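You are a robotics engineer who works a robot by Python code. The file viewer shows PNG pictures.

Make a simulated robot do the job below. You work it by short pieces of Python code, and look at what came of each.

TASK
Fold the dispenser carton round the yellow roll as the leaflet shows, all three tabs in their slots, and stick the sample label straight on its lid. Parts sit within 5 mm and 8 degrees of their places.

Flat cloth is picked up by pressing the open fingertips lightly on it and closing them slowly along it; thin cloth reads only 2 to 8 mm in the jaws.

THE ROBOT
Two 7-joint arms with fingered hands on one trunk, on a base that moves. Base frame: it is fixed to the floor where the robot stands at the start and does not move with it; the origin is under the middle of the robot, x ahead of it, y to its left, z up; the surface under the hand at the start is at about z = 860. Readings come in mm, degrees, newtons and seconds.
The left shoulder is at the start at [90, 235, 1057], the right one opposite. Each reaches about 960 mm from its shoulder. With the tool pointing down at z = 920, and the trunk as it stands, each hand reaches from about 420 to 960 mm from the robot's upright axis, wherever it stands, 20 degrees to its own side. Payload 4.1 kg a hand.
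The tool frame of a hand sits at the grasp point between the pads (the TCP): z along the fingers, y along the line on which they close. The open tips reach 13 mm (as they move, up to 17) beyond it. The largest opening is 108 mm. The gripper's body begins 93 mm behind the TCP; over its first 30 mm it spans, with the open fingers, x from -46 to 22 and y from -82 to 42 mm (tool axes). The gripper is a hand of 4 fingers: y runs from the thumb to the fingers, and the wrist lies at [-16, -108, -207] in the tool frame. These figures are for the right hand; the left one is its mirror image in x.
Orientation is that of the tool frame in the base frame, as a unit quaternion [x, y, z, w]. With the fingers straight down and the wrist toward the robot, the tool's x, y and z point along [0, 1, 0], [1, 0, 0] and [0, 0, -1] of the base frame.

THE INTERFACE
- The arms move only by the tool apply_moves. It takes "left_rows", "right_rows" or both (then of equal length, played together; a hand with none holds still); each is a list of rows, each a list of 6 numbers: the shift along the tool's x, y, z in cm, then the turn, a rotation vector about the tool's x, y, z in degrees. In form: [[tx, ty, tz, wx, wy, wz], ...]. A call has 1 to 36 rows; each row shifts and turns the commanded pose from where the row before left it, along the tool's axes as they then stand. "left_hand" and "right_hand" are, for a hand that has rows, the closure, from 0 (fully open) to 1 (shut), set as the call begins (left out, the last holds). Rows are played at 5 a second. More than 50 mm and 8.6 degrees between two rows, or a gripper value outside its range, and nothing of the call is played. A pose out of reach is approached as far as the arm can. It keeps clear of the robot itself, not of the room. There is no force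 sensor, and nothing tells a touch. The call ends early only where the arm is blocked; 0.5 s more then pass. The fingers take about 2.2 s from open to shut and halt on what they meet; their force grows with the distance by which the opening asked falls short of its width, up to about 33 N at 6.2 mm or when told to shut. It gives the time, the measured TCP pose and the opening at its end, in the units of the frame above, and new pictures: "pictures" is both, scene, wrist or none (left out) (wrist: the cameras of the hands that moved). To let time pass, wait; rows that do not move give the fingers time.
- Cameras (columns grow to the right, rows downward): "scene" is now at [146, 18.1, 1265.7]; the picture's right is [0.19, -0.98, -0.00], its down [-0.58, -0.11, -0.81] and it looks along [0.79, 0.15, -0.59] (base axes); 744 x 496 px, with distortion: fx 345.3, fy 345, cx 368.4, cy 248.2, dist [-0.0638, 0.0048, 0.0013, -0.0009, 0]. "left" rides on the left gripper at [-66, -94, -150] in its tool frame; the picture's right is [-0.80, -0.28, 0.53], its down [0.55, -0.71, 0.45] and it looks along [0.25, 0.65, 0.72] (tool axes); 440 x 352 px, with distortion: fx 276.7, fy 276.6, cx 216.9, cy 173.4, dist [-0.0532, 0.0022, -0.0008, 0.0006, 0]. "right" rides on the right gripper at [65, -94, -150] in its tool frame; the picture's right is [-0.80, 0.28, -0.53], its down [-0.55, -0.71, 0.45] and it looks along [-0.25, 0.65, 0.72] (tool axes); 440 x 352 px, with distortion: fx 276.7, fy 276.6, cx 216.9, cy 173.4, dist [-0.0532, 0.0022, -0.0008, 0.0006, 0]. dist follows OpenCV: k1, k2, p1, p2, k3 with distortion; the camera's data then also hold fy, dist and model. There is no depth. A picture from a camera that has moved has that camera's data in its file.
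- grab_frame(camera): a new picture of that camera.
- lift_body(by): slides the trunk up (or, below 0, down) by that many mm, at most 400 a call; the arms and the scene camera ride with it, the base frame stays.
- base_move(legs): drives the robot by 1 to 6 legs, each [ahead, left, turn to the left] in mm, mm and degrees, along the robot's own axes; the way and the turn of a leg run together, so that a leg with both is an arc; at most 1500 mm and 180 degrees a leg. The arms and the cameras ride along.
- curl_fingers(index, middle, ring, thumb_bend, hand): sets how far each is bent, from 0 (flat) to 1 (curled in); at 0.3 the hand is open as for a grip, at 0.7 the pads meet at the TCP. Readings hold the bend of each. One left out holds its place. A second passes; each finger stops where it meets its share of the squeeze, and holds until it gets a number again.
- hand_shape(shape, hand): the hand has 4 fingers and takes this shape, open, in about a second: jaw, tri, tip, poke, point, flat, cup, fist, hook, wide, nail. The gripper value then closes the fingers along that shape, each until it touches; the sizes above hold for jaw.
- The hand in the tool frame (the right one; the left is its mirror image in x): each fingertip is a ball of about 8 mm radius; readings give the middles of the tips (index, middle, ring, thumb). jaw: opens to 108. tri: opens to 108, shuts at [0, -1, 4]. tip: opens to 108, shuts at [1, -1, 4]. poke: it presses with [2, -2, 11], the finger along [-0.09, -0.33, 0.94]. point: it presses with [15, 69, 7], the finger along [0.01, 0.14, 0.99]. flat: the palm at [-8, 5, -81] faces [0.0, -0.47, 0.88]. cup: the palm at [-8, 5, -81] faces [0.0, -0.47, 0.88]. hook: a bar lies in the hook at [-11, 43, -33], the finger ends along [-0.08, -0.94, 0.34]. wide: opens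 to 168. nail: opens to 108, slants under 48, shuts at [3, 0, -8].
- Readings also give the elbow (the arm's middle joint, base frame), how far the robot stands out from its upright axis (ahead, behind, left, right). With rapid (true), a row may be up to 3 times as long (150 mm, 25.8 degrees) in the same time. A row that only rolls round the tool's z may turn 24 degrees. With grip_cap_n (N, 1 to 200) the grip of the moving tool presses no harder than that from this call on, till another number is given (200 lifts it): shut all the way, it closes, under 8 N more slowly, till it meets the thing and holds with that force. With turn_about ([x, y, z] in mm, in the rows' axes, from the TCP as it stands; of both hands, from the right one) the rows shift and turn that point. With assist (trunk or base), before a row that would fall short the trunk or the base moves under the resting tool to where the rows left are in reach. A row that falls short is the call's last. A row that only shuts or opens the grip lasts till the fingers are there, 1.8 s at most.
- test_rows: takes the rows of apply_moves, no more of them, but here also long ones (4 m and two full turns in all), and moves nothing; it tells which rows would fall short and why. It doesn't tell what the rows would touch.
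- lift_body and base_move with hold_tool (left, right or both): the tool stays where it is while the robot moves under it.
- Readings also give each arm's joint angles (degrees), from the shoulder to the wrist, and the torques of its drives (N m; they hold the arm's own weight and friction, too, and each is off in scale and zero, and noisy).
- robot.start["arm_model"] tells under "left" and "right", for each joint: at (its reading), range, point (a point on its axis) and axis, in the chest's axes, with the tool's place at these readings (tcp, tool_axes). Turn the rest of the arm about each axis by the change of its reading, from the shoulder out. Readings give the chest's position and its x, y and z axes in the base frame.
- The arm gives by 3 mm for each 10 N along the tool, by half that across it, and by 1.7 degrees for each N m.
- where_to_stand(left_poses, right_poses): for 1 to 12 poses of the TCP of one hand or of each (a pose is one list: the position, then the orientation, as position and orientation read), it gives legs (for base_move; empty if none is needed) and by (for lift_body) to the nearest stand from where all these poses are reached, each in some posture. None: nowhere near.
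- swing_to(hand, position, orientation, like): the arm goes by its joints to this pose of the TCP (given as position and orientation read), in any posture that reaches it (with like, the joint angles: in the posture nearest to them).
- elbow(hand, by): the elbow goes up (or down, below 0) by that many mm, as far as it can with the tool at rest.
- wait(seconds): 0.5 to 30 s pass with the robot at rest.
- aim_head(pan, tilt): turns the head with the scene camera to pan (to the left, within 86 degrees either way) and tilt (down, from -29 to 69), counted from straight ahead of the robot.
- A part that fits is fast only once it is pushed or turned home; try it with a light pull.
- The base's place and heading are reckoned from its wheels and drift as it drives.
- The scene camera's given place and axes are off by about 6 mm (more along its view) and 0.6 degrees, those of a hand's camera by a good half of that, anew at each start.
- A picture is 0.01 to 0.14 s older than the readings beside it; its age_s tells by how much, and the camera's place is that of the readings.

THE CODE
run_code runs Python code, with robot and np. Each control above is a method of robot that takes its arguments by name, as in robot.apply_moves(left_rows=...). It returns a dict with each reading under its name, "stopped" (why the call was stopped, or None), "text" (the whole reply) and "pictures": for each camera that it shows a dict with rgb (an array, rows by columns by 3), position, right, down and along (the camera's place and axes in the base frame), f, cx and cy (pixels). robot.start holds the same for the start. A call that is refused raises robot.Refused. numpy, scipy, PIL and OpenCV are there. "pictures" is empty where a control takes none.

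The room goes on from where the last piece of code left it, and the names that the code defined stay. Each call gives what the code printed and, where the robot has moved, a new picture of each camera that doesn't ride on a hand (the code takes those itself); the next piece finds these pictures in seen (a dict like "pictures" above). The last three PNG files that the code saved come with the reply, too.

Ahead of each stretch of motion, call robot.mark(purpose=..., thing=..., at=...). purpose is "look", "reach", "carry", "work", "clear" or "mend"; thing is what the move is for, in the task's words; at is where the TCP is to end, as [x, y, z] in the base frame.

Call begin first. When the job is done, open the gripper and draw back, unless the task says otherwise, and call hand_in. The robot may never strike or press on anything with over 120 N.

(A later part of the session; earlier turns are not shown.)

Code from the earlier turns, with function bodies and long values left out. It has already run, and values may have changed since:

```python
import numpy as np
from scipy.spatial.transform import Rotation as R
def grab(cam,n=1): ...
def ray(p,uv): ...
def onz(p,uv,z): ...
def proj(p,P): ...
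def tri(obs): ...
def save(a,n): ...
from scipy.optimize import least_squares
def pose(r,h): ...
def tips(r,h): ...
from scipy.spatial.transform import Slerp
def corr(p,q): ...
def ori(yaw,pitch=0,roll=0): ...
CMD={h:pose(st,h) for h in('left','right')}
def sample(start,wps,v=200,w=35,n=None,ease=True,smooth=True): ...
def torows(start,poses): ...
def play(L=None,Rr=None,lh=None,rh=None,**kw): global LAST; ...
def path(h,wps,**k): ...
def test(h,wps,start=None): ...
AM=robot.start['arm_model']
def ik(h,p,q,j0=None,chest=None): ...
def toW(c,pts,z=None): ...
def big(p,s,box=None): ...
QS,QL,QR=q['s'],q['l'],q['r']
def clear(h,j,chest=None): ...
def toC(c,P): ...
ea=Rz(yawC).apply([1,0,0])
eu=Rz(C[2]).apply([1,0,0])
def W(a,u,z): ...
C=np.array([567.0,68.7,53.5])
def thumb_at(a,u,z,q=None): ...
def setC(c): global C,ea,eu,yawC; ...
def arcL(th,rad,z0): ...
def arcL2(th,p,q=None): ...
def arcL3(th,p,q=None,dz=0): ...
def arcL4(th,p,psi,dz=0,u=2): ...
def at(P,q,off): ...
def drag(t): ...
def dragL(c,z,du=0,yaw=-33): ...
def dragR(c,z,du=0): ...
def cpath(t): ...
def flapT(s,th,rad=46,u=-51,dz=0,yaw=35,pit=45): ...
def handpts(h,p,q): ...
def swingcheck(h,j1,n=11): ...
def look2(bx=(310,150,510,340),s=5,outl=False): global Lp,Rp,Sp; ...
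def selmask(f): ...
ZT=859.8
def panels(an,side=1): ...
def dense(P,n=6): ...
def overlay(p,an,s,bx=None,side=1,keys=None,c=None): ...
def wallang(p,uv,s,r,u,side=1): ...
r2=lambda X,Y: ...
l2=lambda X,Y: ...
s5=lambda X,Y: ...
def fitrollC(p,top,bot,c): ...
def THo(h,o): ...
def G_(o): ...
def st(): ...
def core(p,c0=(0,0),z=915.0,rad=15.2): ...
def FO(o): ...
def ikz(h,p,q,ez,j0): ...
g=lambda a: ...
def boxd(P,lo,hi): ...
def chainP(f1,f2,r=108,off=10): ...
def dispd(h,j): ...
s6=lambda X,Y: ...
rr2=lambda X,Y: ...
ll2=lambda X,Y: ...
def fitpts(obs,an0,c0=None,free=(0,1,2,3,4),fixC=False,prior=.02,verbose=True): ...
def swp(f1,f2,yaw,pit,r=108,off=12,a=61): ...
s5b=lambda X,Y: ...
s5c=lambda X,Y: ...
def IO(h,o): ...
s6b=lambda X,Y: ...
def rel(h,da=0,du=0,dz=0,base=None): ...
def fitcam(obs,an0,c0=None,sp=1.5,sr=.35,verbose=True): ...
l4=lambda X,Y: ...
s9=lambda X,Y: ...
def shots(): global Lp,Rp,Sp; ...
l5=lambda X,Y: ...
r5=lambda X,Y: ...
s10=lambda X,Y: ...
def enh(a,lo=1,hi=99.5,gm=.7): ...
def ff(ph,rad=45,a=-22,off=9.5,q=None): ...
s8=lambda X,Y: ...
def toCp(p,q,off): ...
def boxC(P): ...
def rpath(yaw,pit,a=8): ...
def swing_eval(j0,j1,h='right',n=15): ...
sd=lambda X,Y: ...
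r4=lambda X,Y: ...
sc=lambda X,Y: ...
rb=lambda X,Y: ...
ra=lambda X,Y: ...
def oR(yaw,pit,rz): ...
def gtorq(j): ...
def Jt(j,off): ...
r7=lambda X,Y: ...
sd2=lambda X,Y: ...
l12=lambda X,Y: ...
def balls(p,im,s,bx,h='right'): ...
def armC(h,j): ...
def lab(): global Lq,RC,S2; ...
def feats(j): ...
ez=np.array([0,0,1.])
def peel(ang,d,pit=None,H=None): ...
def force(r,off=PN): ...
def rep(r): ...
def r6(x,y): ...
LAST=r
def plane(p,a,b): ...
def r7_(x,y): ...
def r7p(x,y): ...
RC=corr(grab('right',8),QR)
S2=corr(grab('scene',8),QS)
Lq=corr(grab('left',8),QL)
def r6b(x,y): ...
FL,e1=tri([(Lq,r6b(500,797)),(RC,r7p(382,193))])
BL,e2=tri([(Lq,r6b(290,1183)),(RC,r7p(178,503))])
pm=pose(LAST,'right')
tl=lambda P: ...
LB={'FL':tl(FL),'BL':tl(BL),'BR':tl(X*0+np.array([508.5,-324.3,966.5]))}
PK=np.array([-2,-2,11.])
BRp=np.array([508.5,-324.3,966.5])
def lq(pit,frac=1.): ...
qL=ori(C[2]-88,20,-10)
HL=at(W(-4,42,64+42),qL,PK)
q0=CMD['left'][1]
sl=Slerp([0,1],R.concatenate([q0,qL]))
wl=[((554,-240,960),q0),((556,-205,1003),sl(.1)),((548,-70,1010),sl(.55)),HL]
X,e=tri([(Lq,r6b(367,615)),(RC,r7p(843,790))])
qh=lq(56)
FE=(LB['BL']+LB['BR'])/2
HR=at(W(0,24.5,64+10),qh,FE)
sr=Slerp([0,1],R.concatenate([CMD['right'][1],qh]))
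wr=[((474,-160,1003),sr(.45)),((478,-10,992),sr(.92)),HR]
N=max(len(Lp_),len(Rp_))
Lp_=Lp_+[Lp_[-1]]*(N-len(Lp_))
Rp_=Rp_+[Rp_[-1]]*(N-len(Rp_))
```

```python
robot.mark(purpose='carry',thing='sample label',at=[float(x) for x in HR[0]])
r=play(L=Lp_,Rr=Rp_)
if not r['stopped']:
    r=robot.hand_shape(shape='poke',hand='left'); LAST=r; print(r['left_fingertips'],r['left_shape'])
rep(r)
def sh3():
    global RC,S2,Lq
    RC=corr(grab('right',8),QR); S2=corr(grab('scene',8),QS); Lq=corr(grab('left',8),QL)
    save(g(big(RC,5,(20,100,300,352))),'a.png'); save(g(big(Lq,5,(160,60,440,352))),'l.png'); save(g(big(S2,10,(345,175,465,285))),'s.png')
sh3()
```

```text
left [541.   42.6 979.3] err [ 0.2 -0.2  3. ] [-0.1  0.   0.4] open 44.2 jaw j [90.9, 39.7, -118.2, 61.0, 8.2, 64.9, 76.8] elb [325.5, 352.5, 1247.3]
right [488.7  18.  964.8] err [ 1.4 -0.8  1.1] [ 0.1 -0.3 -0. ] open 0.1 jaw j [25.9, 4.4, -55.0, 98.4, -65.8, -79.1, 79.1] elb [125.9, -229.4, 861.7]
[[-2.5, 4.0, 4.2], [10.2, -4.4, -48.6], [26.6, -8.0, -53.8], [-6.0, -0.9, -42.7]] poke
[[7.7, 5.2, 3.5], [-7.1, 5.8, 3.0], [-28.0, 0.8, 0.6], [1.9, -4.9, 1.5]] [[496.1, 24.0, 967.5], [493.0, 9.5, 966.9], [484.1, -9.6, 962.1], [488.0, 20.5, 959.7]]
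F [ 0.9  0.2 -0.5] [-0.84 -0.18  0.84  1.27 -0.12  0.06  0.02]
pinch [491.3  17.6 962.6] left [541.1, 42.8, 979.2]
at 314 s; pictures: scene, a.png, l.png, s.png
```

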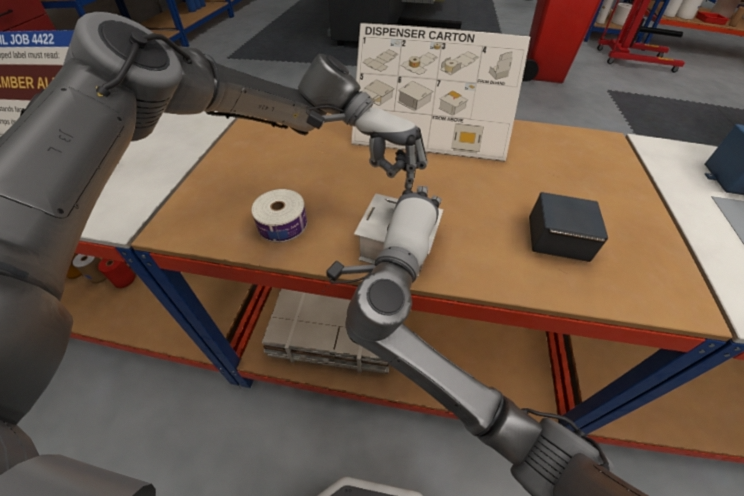

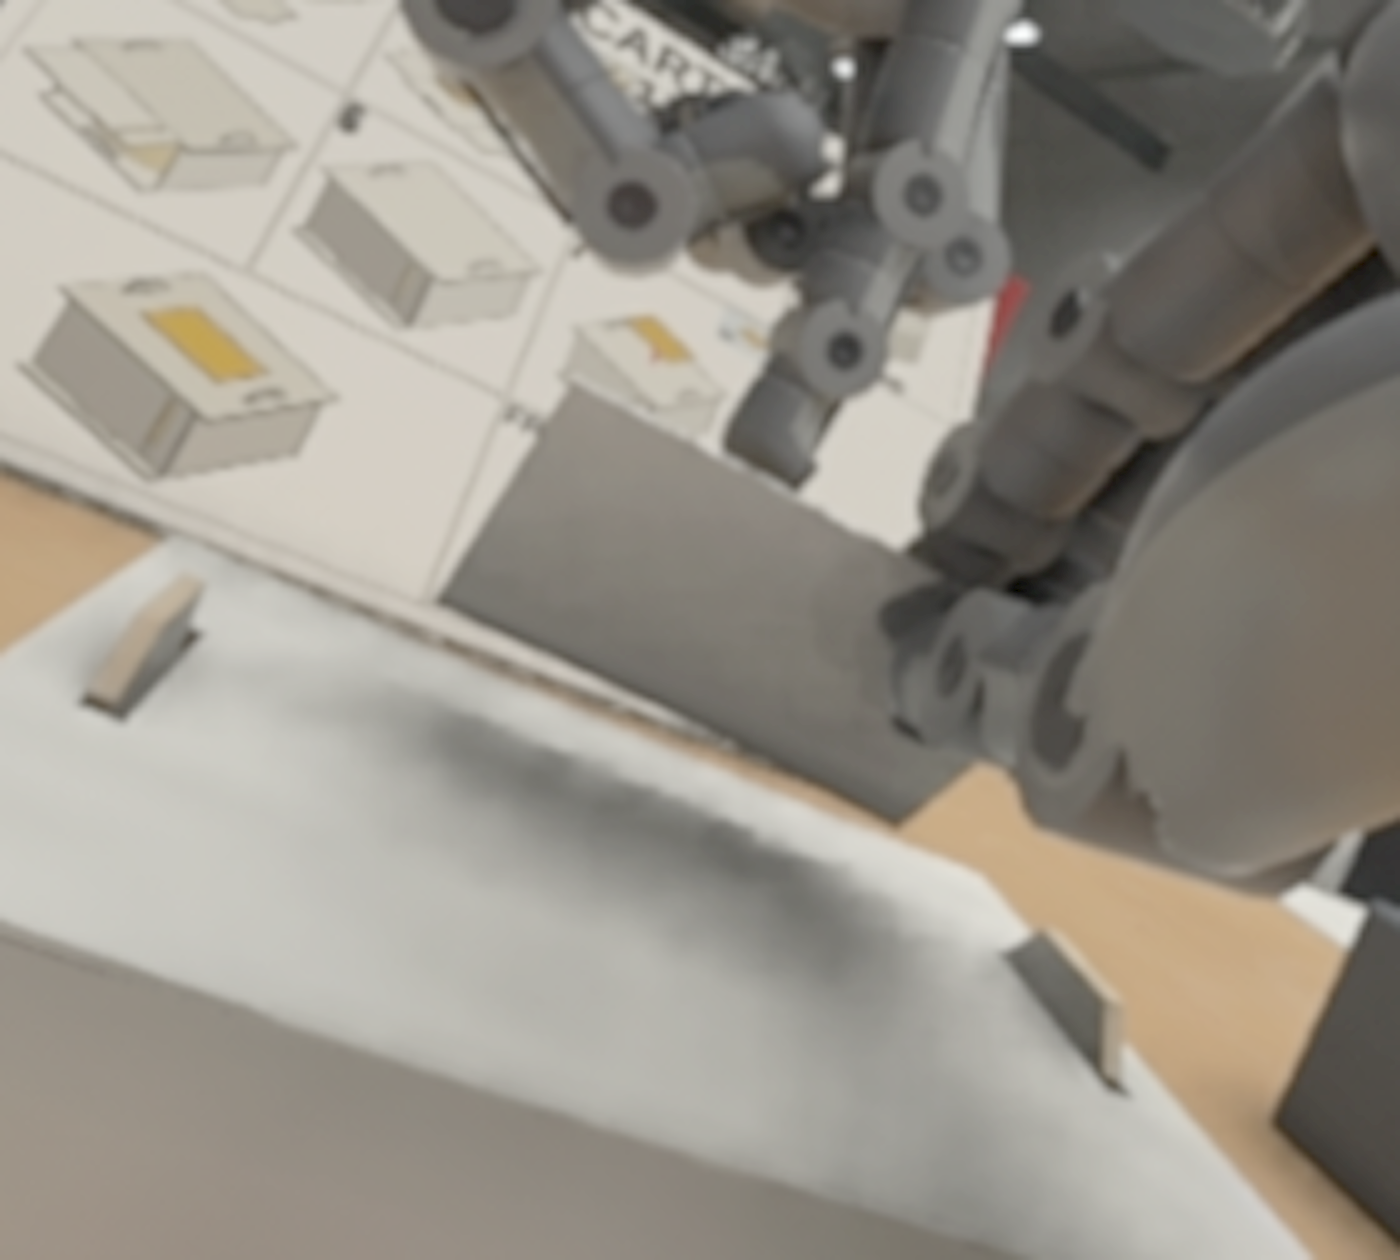

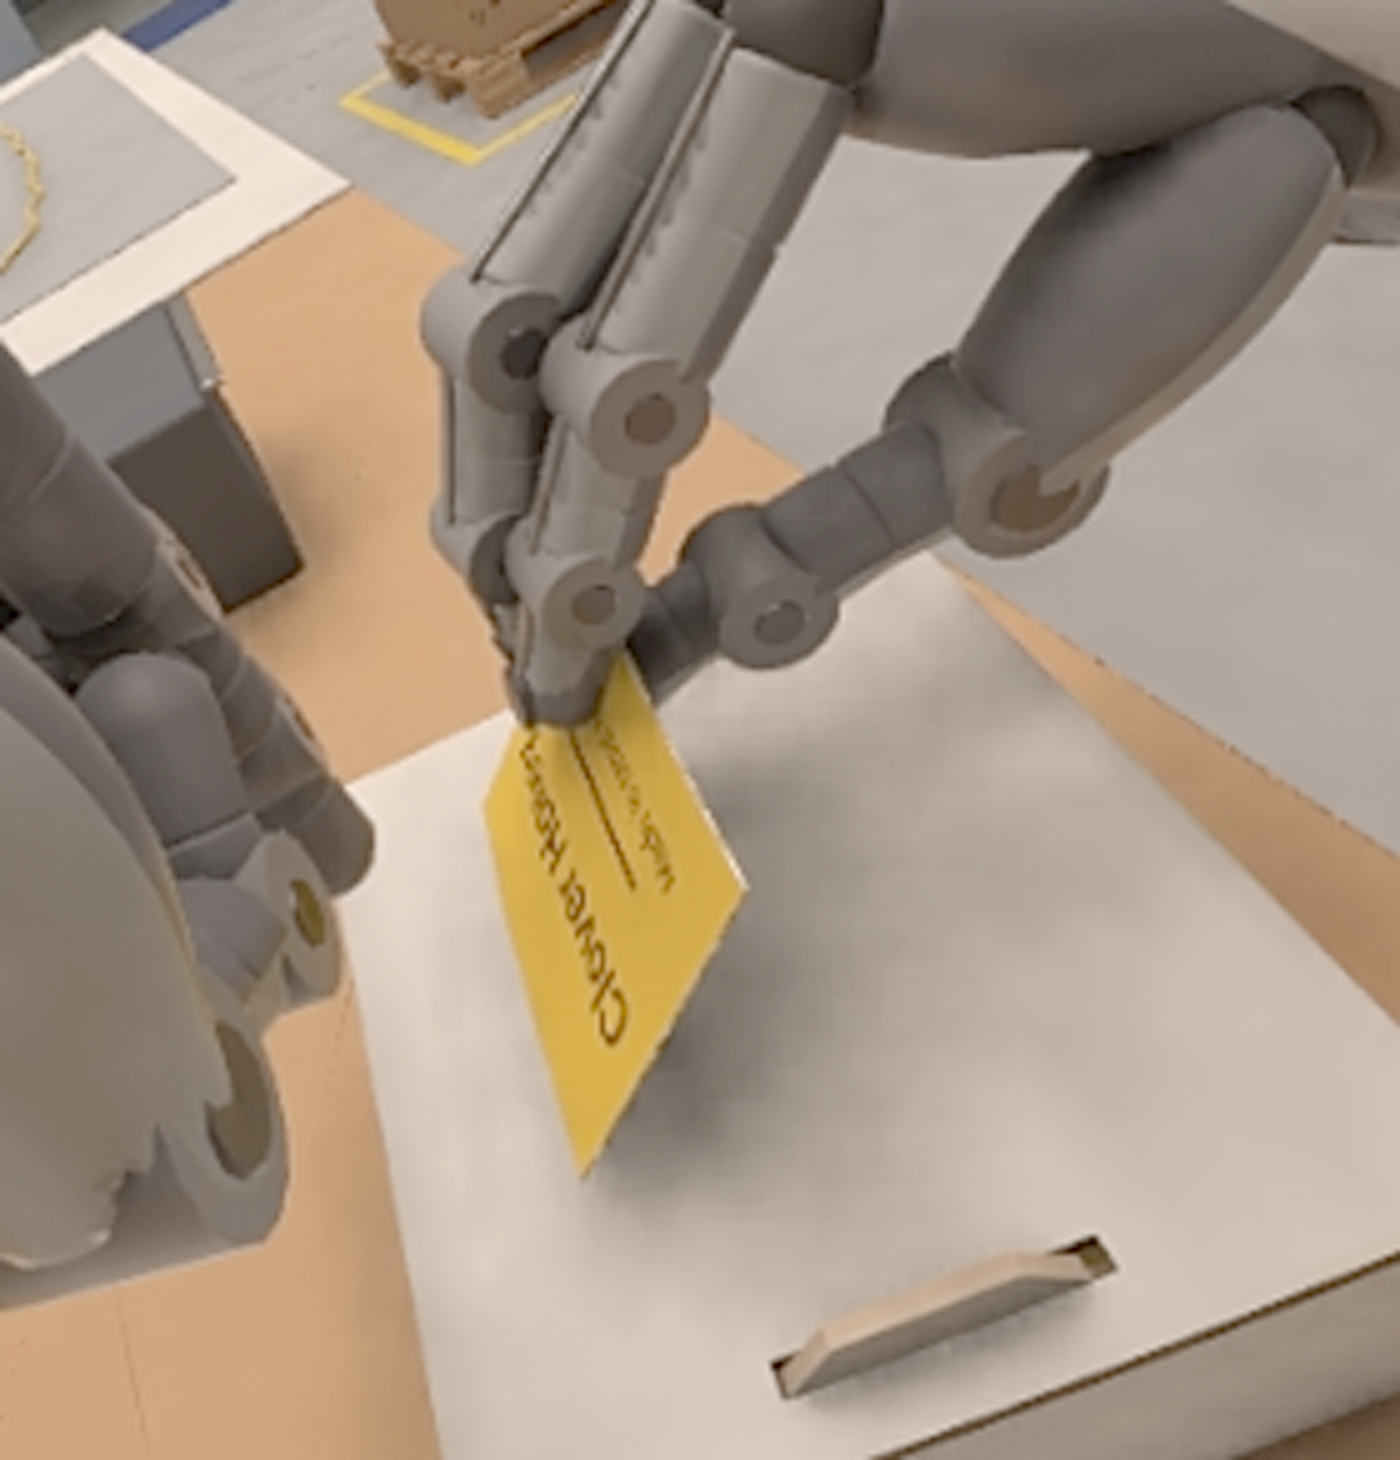

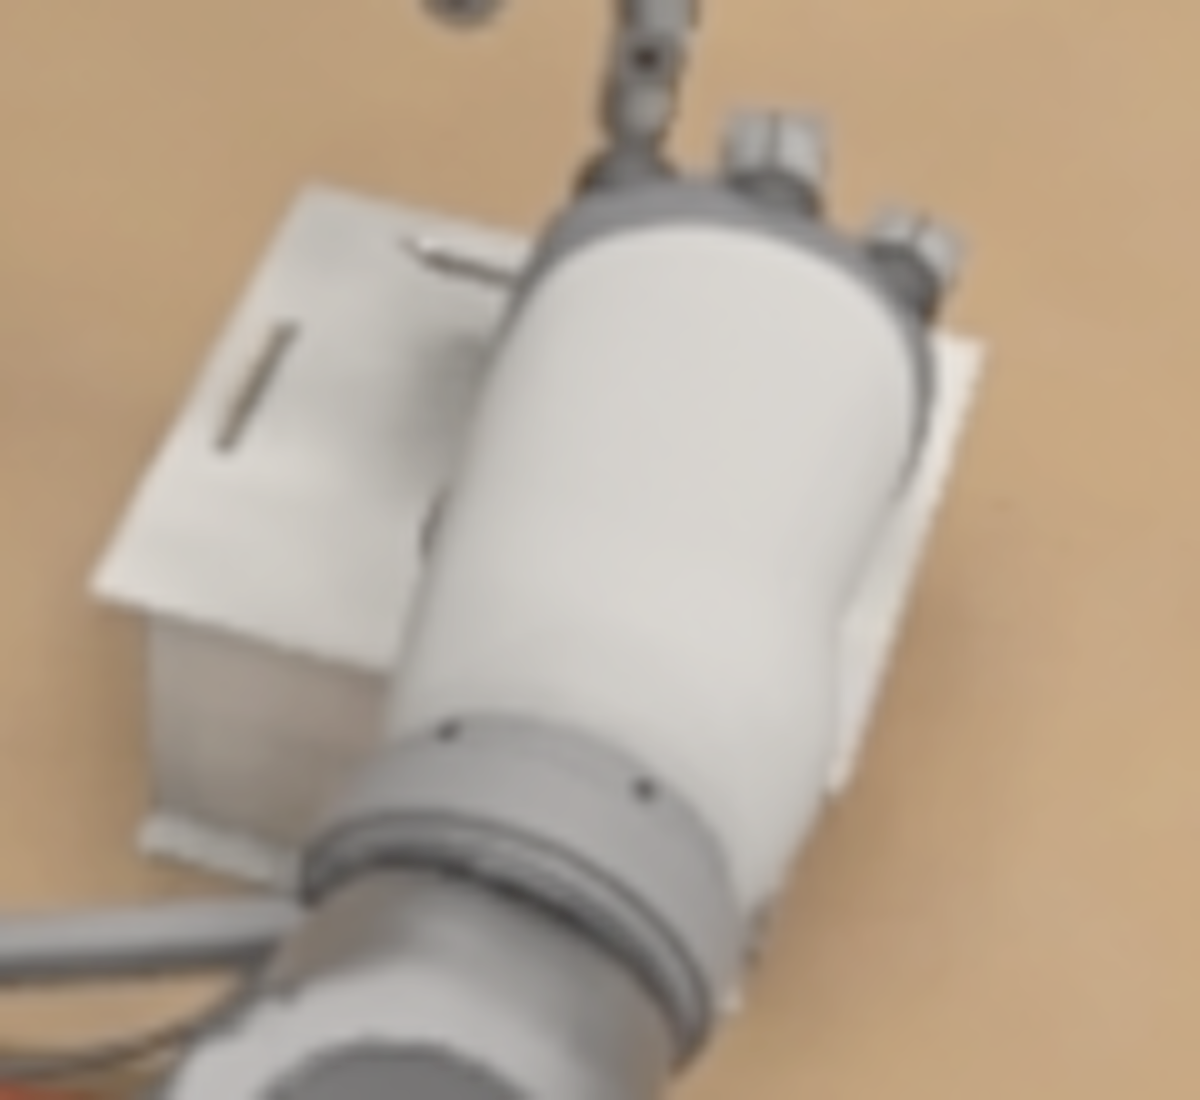

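```python
ra=lambda x,y:np.array([x/5+20-.5,y/5+100-.5]); la=lambda x,y:np.array([x/5+160-.5,y/5+60-.5])
obsL={'FL':((750,887),(575,390)),'BL':((584,1180),(440,602)),'BR':((483,810),(897,827)),'slotBi':((770,1365),(202,635)),'slotFi':((1098,1237),(125,718)),'slotFo':((1117,1270),(82,702))}
for k,(a_,b_) in obsL.items():
    X,e=tri([(Lq,la(*a_)),(RC,ra(*b_))]); print(k,toC(C,X)[0].round(1),e)
zl=ZT+64
print('left cam on lid'); 
for k,v in dict(FRc=(935,555),back1=(345,950),back2=(440,1455),left1=(875,1457),left2=(1400,1252),front2=(1400,1025),right1=(345,780),right2=(515,705),sBi=(770,1365),sBo=(785,1397),sFi=(1098,1237),sFo=(1117,1270)).items(): print(k,toC(C,onz(Lq,la(*v),zl))[0].round(1))
print('right cam on lid')
for k,v in dict(BLc=(178,535),BRc=(983,872),front1=(0,918),front2=(1020,1257),sFo=(82,702),sFi=(125,718),sBi=(202,635),rBi=(1004,955),rFi=(1105,1090),rFo=(1130,1095),right=(1305,1257),left=(0,658)).items(): print(k,toC(C,onz(RC,ra(*v),zl))[0].round(1))
print('scene')
for k,v in dict(BL=(310,185),BR=(987,343),FL=(88,592),FR=(843,790)).items(): print(k,toC(C,onz(S2,np.array(v)/10+[345-.5,175-.5],zl))[0].round(1))
pm=pose(LAST,'right')
for k in LB: print('model',k,toC(C,pm[0]+pm[1].apply(LB[k]))[0].round(1))
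print(toC(C,tips(LAST,'left')[0]).round(1))
```

```text
FL [-33.3  -5.2 112.3] [np.float64(1.0), np.float64(1.0)]
BL [-34.3  29.7  77. ] [np.float64(1.9), np.float64(1.9)]
BR [40.4 27.  74.1] [np.float64(1.4), np.float64(1.4)]
slotBi [-58.2  17.5  64.2] [np.float64(1.7), np.float64(1.7)]
slotFi [-58.3 -22.6  65.3] [np.float64(2.1), np.float64(2.1)]
slotFo [-62.3 -22.3  65.1] [np.float64(2.1), np.float64(2.1)]
left cam on lid
FRc [ 60.3 -65.4  64. ]
back1 [31.4 60.2 64. ]
back2 [-56.1  59.8  64. ]
left1 [-73.1  10.1  64. ]
left2 [-73.2 -48.7  64. ]
front2 [-51.  -65.6  64. ]
right1 [75.1 53.7 64. ]
right2 [73.6 15.9 64. ]
sBi [-59.9  17.2  64. ]
sBo [-63.8  16.9  64. ]
sFi [-60.  -23.1  64. ]
sFo [-64.1 -22.9  64. ]
right cam on lid
BLc [-70.1  65.6  64. ]
BRc [80.4 71.5 64. ]
front1 [-53.9 -61.7  64. ]
front2 [ 32.1 -61.8  64. ]
sFo [-61.1 -16.3  64. ]
sFi [-56.9 -15.9  64. ]
sBi [-56.9  21.4  64. ]
rBi [66.  24.8 64. ]
rFi [ 64.9 -15.5  64. ]
rFo [ 69.6 -14.1  64. ]
right [ 78.1 -44.1  64. ]
left [-70.1 -13.6  64. ]
scene
BL [-71.7  60.3  64. ]
BR [72.2 61.5 64. ]
FL [-72.3 -64.7  64. ]
FR [ 72.1 -63.5  64. ]
model FL [-36.   -8.7 110.9]
model BL [-37.   26.2  75.1]
model BR [37.8 26.5 74.9]
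[[ -0.8  43.1 117.3]]
at 314 s; pictures: none, as the robot has not moved
```

```python
def bundle(Lc,Rc,pl,pr,lab_,flat=False,verbose=True):
    "pl, pr: lists of (uv, a-name or None, u-name or None); lab_: name->(uvL,uvR)"
    names=['w','d','si','so','su','s0']; d0=np.array([72,61.8,59,63,20,0.]); ds=np.array([1,1,1.5,1.5,1.5,1.])
    keys=list(lab_)
    X0=[]
    for k in keys:
        a_,b_=lab_[k]
        X0.append(toC(C,tri([(Lc,a_),(Rc,b_)])[0] if (a_ is not None and b_ is not None) else onz(Lc if a_ is not None else Rc,a_ if a_ is not None else b_,ZT+64.5))[0])
    def f(x):
        cl,cr=corr(Lc,x[:6]),corr(Rc,x[6:12]); D=dict(zip(names,x[12:18])); c=C+np.r_[x[18:21]]; o=[]
        val={'L':-D['w'],'R':D['w'],'F':-D['d'],'B':D['d'],'Li':-D['si'],'Lo':-D['so'],'Ri':D['si'],'Ro':D['so'],'sF':D['s0']-D['su'],'sB':D['s0']+D['su']}
        for cam,ps in((cl,pl),(cr,pr)):
            for uv,an_,un in ps:
                if an_ and un: o+=list((proj(cam,toW(c,[(val[an_],val[un],64)]))[0]-uv)/.5)
                else:
                    P=[(val[an_],-50,64),(val[an_],50,64)] if an_ else [(-50,val[un],64),(50,val[un],64)]
                    A,B=toW(c,P)-np.array(cam['position']); n=np.cross(A,B); o.append(ray(cam,uv)[0]@n/np.linalg.norm(n)*277/.4)
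        Xs=x[21:].reshape(-1,3)
        for k,X in zip(keys,Xs):
            for cam,uv in zip((cl,cr),lab_[k]):
                if uv is not None: o+=list((proj(cam,toW(c,[X]))[0]-uv)/.5)
                else: o.append((X[2]-64.5)/1.)
        return np.r_[o,x[:12]/np.tile([2.5]*3+[.5]*3,2),(x[12:18]-d0)/ds,x[18:21]/[3,3,1.5]]
    s=least_squares(f,np.r_[np.zeros(12),d0,np.zeros(3),np.ravel(X0)],loss='soft_l1',f_scale=2); x=s.x
    sd=np.sqrt(np.diag(np.linalg.inv(s.jac.T@s.jac)))
    if verbose:
        print('cams',x[:12].round(1),'dims',x[12:18].round(1),'dC',x[18:21].round(1),'rms',np.sqrt(np.mean(s.fun**2)).round(2))
        for k,X,e in zip(keys,x[21:].reshape(-1,3),sd[21:].reshape(-1,3)): print(k,X.round(1),'+-',e.round(1))
    return dict(zip(keys,x[21:].reshape(-1,3))),x
pl=[(la(345,950),None,'B'),(la(440,1455),None,'B'),(la(875,1457),'L',None),(la(1400,1252),'L',None),(la(1400,1025),None,'F'),(la(935,555),None,'F'),(la(345,780),'R',None),(la(515,705),'R',None),
    (la(770,1365),'Li','sB'),(la(785,1397),'Lo','sB'),(la(1098,1237),'Li','sF'),(la(1117,1270),'Lo','sF')]
pr=[(ra(178,535),'L','B'),(ra(983,872),'R','B'),(ra(0,918),None,'F'),(ra(1020,1257),None,'F'),(ra(82,702),'Lo','sF'),(ra(125,718),'Li','sF'),(ra(202,635),'Li','sB'),(ra(1004,955),'Ri','sB'),(ra(1105,1090),'Ri','sF'),(ra(1130,1095),'Ro','sF'),(ra(1305,1257),'R',None),(ra(0,658),'L',None)]
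lb={k:(la(*obsL[k][0]),ra(*obsL[k][1])) for k in('FL','BL','BR')}
Xl,xb=bundle(Lq,RC,pl,pr,lb)
print(np.linalg.norm(Xl['FL']-Xl['BL']),np.linalg.norm(Xl['BR']-Xl['BL']))
```

```text
cams [-1.4  1.9  3.  -0.   0.3 -0.4 -0.7 -0.6 -1.4 -0.3 -0.6  0.2] dims [72.3 62.1 59.3 63.2 19.5  0.4] dC [-2.   0.5  0.2] rms 0.81
FL [-34.6  -1.5 111.9] +- [0.4 0.6 0.4]
BL [-35.6  32.4  76.1] +- [0.4 0.5 0.4]
BR [39.2 29.8 72.8] +- [0.6 0.6 0.4]
49.26299080257044 74.94189712811827
at 314 s; pictures: none, as the robot has not moved
```

```python
cF=C+xb[18:21]
BLw,BRw=toW(cF,[Xl['BL'],Xl['BR']]); mid=(BLw+BRw)/2
eaF=(toW(cF,[(1,0,0)])-toW(cF,[(0,0,0)]))[0]; euF=(toW(cF,[(0,1,0)])-toW(cF,[(0,0,0)]))[0]
d=(BRw-BLw)/np.linalg.norm(BRw-BLw); v=np.cross(d,eaF); dR=R.from_rotvec(v)
goal=toW(cF,[(0,25.2,66.)])[0]
pm=pose(LAST,'right'); FE=pm[1].inv().apply(mid-pm[0]); print(FE.round(1),np.degrees(v).round(1))
qn=dR*CMD['right'][1]
midc=CMD['right'][0]+CMD['right'][1].apply(FE)
T=at(midc+(goal-mid),qn,FE); print(T[0],np.degrees((ori(C[2],56).inv()*qn).as_rotvec()).round(1))
robot.mark(purpose='carry',thing='sample label',at=[float(x) for x in T[0]])
r=play(Rr=path('right',[T],n=4))
rep(r); sh3()
```

```text
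[ 23.9 -10.9  42.4] [-2.5  0.4  2. ]
[482.7334619   21.66659554 956.32912474] [0.  0.8 2.8]
right [483.3  21.6 956.9] err [ 0.6 -0.1  0.6] [ 0.2 -0.6 -0.2] open 0.1 jaw j [25.9, 5.7, -56.8, 98.7, -65.3, -78.7, 78.2] elb [124.4, -236.7, 859.2]
[[7.7, 5.2, 3.5], [-9.9, 6.2, 3.2], [-28.0, 0.8, 0.6], [1.9, -4.9, 1.5]] [[490.4, 28.0, 959.7], [487.5, 10.6, 959.8], [479.2, -6.1, 955.7], [482.3, 24.0, 952.1]]
F [ 1.1  0.1 -0.2] [-0.94 -0.03  0.58  1.21 -0.05  0.04 -0.  ]
pinch [485.7  21.3 955.1] left [541.1, 42.7, 979.3]
at 315 s; pictures: scene, a.png, l.png, s.png
```

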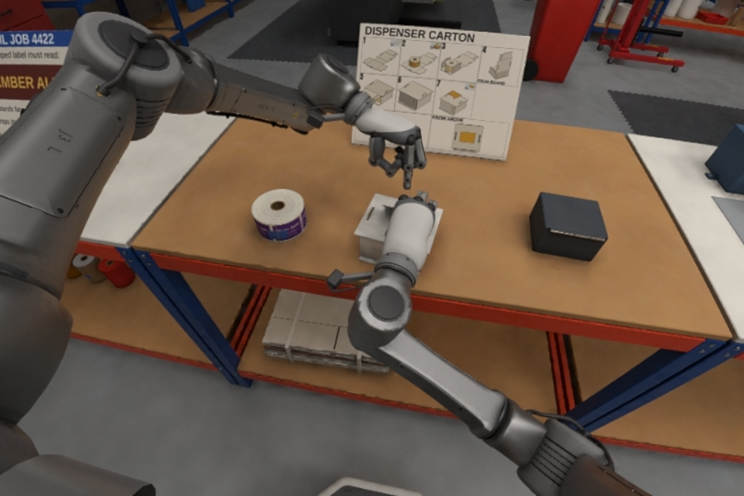

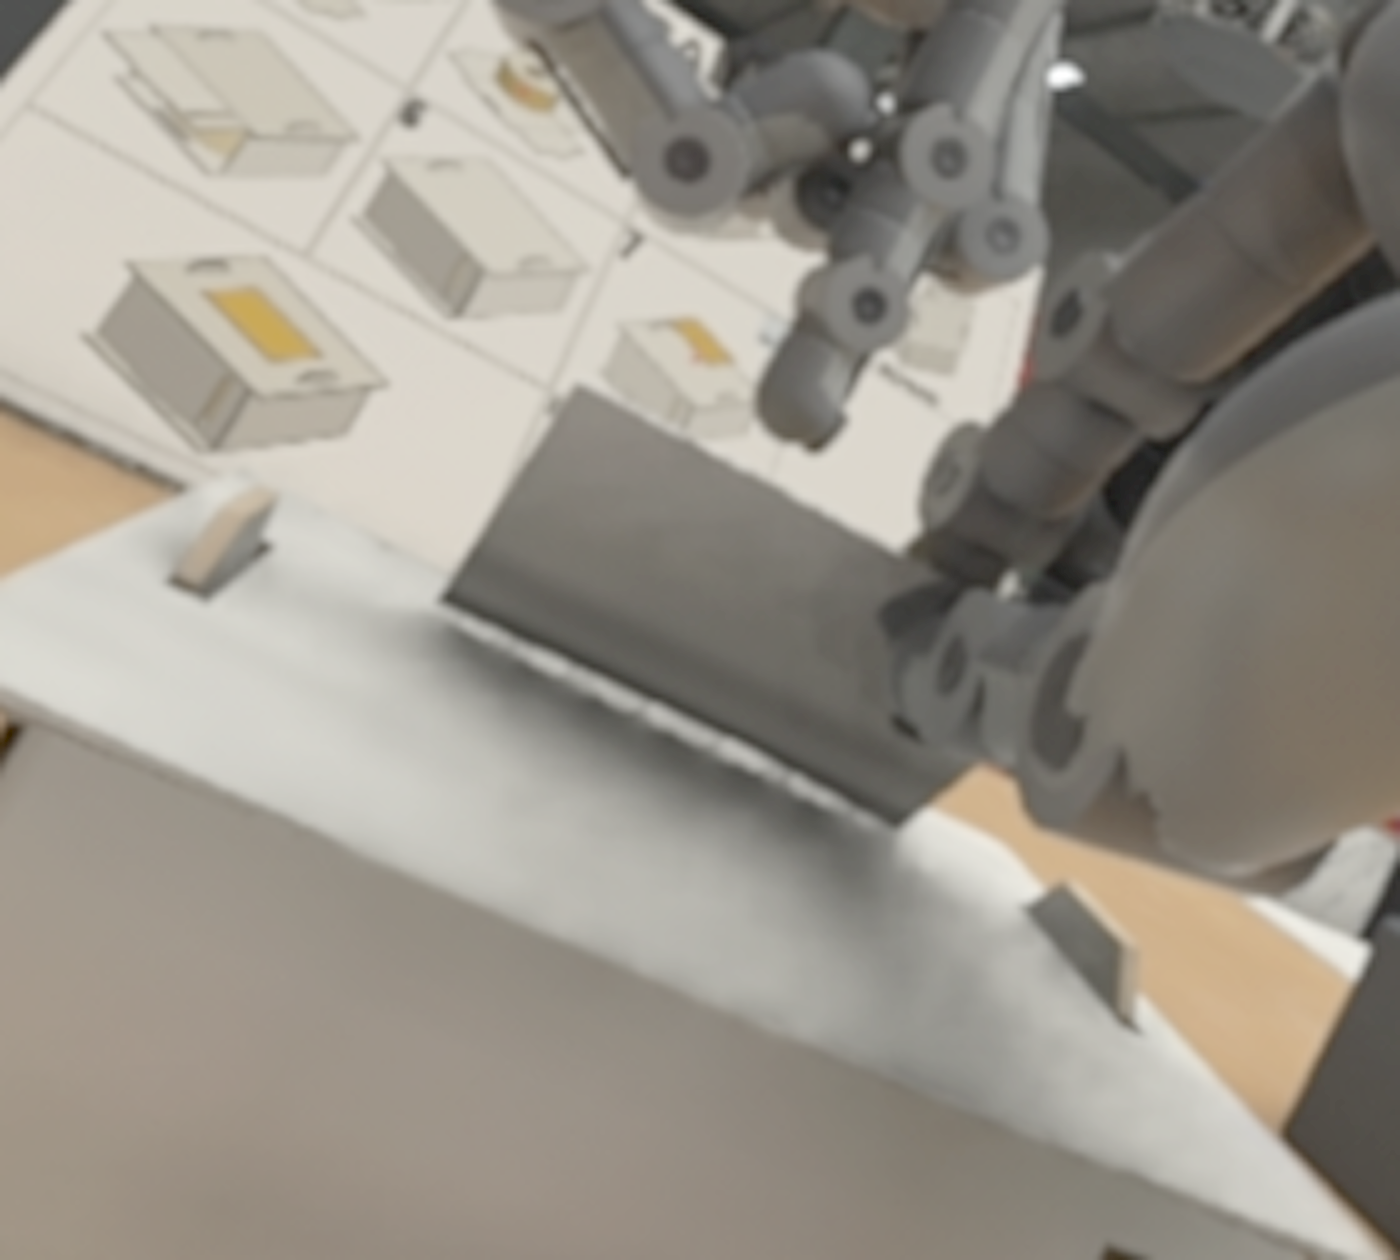

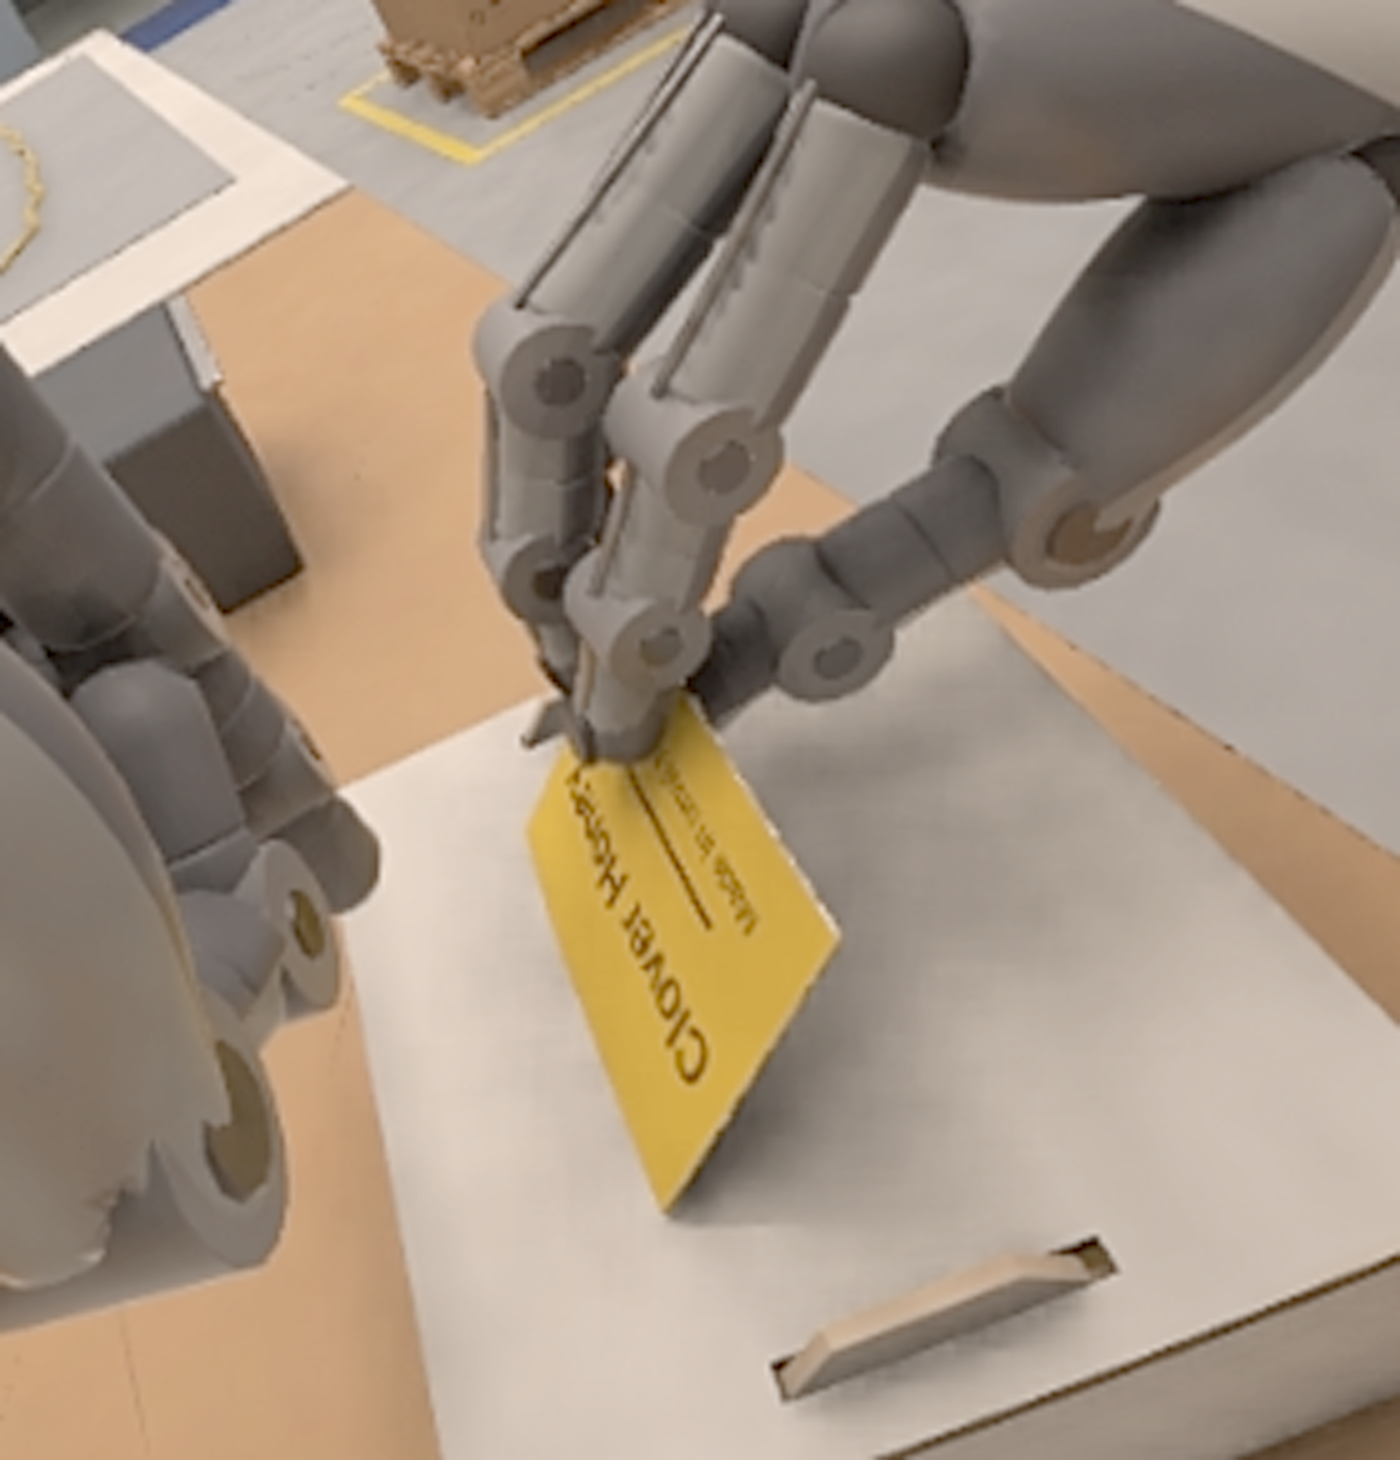

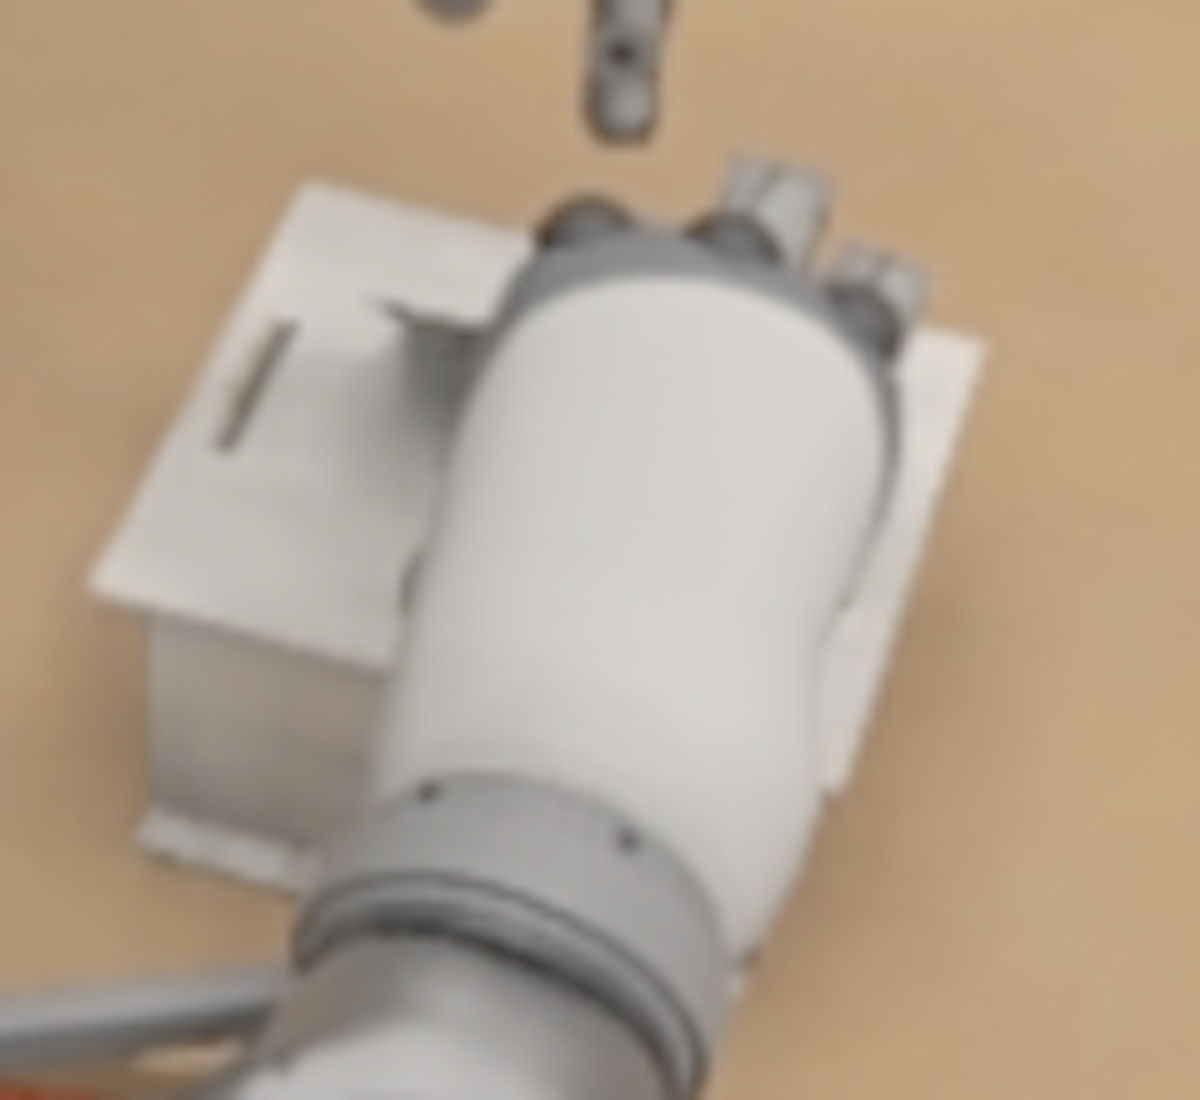

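```python
pl2=pl[:5]+[(la(1000,622),None,'F')]+pl[6:]
pr=[(ra(222,472),'L','B'),(ra(1008,848),'R','B'),(ra(0,686),None,'F'),(ra(1300,1250),None,'F'),(ra(168,581),'Lo','sF'),(ra(208,599),'Li','sF'),(ra(272,548),'Li','sB'),(ra(1026,907),'Ri','sB'),(ra(1120,1020),'Ri','sF'),(ra(1143,1030),'Ro','sF'),(ra(1385,1257),'R',None),(ra(0,580),'L',None)]
lb={'FL':(la(842,935),ra(578,386)),'BL':(la(667,1217),ra(441,601)),'BR':(la(525,833),ra(897,827))}
Xl,xb=bundle(Lq,RC,pl2,pr,lb)
cF=C+xb[18:21]
pm=pose(LAST,'right'); print('TCP',toC(cF,pm[0]).round(1),'tips',toC(cF,tips(LAST,'right')).round(1))
print('left tip',toC(cF,tips(LAST,'left')[0]).round(1))
Lc=corr(Lq,xb[:6]); Rc=corr(RC,xb[6:12])
for nm,a_,b_ in [('thumbIP',(835,657),(955,668)),('idxDIP',(660,645),(945,475)),('Lidx',(343,862),(800,405))]:
    X,e=tri([(Lc,la(*a_)),(Rc,ra(*b_))]); print(nm,toC(cF,X).round(1),pm[1].inv().apply(X-pm[0]).round(1),e)
```

```text
cams [-1.5  2.5  2.9  0.1  0.4 -0.6 -0.8  0.1 -1.4 -0.  -0.5  0.5] dims [72.6 61.9 59.3 63.2 19.5  0.7] dC [-2.4  0.6  0.3] rms 1.63
FL [-37.3  -8.2 101.8] +- [0.4 0.6 0.4]
BL [-38.   25.4  66. ] +- [0.5 0.5 0.4]
BR [37.2 25.1 65.6] +- [0.5 0.6 0.4]
TCP [[24.5 -5.2 97.1]] tips [[ 17.1   0.8  99.9]
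 [ 34.7   0.7 100. ]
 [ 52.5  -4.9  95.9]
 [ 22.3  -6.6  92.3]]
left tip [[ -2.5  46.3 117.2]]
thumbIP [[ 12.6 -28.8  94.7]] [ 11.1 -15.7 -18.3] [np.float64(0.1), np.float64(0.1)]
idxDIP [[  7.6  -6.4 114.1]] [ 17.7  12.5 -10.2] [np.float64(0.1), np.float64(0.1)]
Lidx [[ -4.6  43.7 114.4]] [31.2 39.6 31.5] [np.float64(0.7), np.float64(0.7)]
at 315 s; pictures: none, as the robot has not moved
```

```python
WF=lambda a,u,z:toW(cF,[(a,u,z)])[0]
eaF=WF(1,0,0)-WF(0,0,0); euF=WF(0,1,0)-WF(0,0,0)
p0,q=CMD['right']
wr=[(p0+np.array([0,0,-2.])+.2*eaF,q),(p0-5.2*euF-9*ez+.3*eaF,q),(p0-7.7*euF-16*ez+.3*eaF,q)]
IT=np.array(LAST['left_fingertips'][0]); print(IT)
qL=CMD['left'][1]; offL=pose(LAST,'left')[0]-CMD['left'][0]; print(offL)
TL=at(WF(18,19,84)-offL,qL,IT)
wl=[at(WF(6,36,104)-offL,qL,IT),TL]
Rp_=sample(CMD['right'],wr,n=7); Lp_=[CMD['left']]*2+sample(CMD['left'],wl,n=7)
Rp_+=[Rp_[-1]]*(len(Lp_)-len(Rp_))
print(robot.test_rows(left_rows=torows(CMD['left'],Lp_),right_rows=torows(CMD['right'],Rp_))['text'][:600])
```

```text
[-1.9  1.8  3.5]
[ 0.31759494 -0.07743222  2.96272917]
every row is in reach
left fingertips at the last pose, as now bent (base frame): [[506.0, 25.0, 943.0], [530.0, 44.0, 990.0], [549.0, 48.0, 994.0], [513.0, 44.0, 987.0]]
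right fingertips at the last pose, as now bent (base frame): [[483.0, 28.0, 945.0], [480.0, 10.0, 945.0], [472.0, -6.0, 942.0], [475.0, 24.0, 937.0]]
at 315 s; pictures: scene
```

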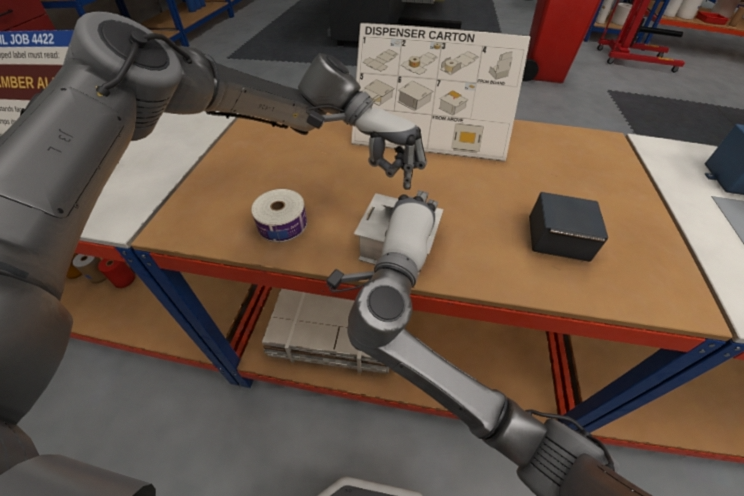

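```python
robot.mark(purpose='carry',thing='sample label',at=[float(x) for x in wr[-1][0]])
r=play(L=Lp_,Rr=Rp_)
rep(r); print('R',toC(cF,tips(r,'right')).round(1),'L',toC(cF,tips(r,'left')[0]).round(1)); sh3()
```

```text
left [510.7  25.2 944.7] err [ 0.  -1.5  1.5] [-0.1  0.   0.4] open 0.1 poke j [88.8, 40.8, -116.7, 68.9, 6.6, 57.2, 75.3] elb [319.8, 360.8, 1237.6]
right [477.3  19.5 941.8] err [ 2.2 -3.1  1.5] [ 0.2 -0.5 -0.3] open 0.2 jaw j [24.3, 6.1, -57.7, 98.0, -66.8, -78.3, 80.1] elb [113.3, -241.1, 857.0]
[[8.6, 5.1, 4.8], [-14.3, 4.5, 2.8], [-28.0, 0.8, 0.6], [1.9, -4.9, 1.5]] [[485.5, 26.6, 943.9], [479.4, 4.5, 943.2], [473.2, -8.2, 940.6], [476.3, 21.9, 937.0]]
F [ 3.7  0.5 -0.2] [-1.4  -0.22  0.04  1.64 -0.16 -0.14 -0.03]
pinch [479.7  19.2 940. ] left [510.7, 25.2, 944.7]
R [[ 19.1  -3.7  84.1]
 [ 42.   -6.3  83.4]
 [ 55.5 -10.6  80.8]
 [ 25.3 -12.2  77.2]] L [[19.5 19.  82.6]]
at 317 s; pictures: scene, a.png, l.png, s.png
```

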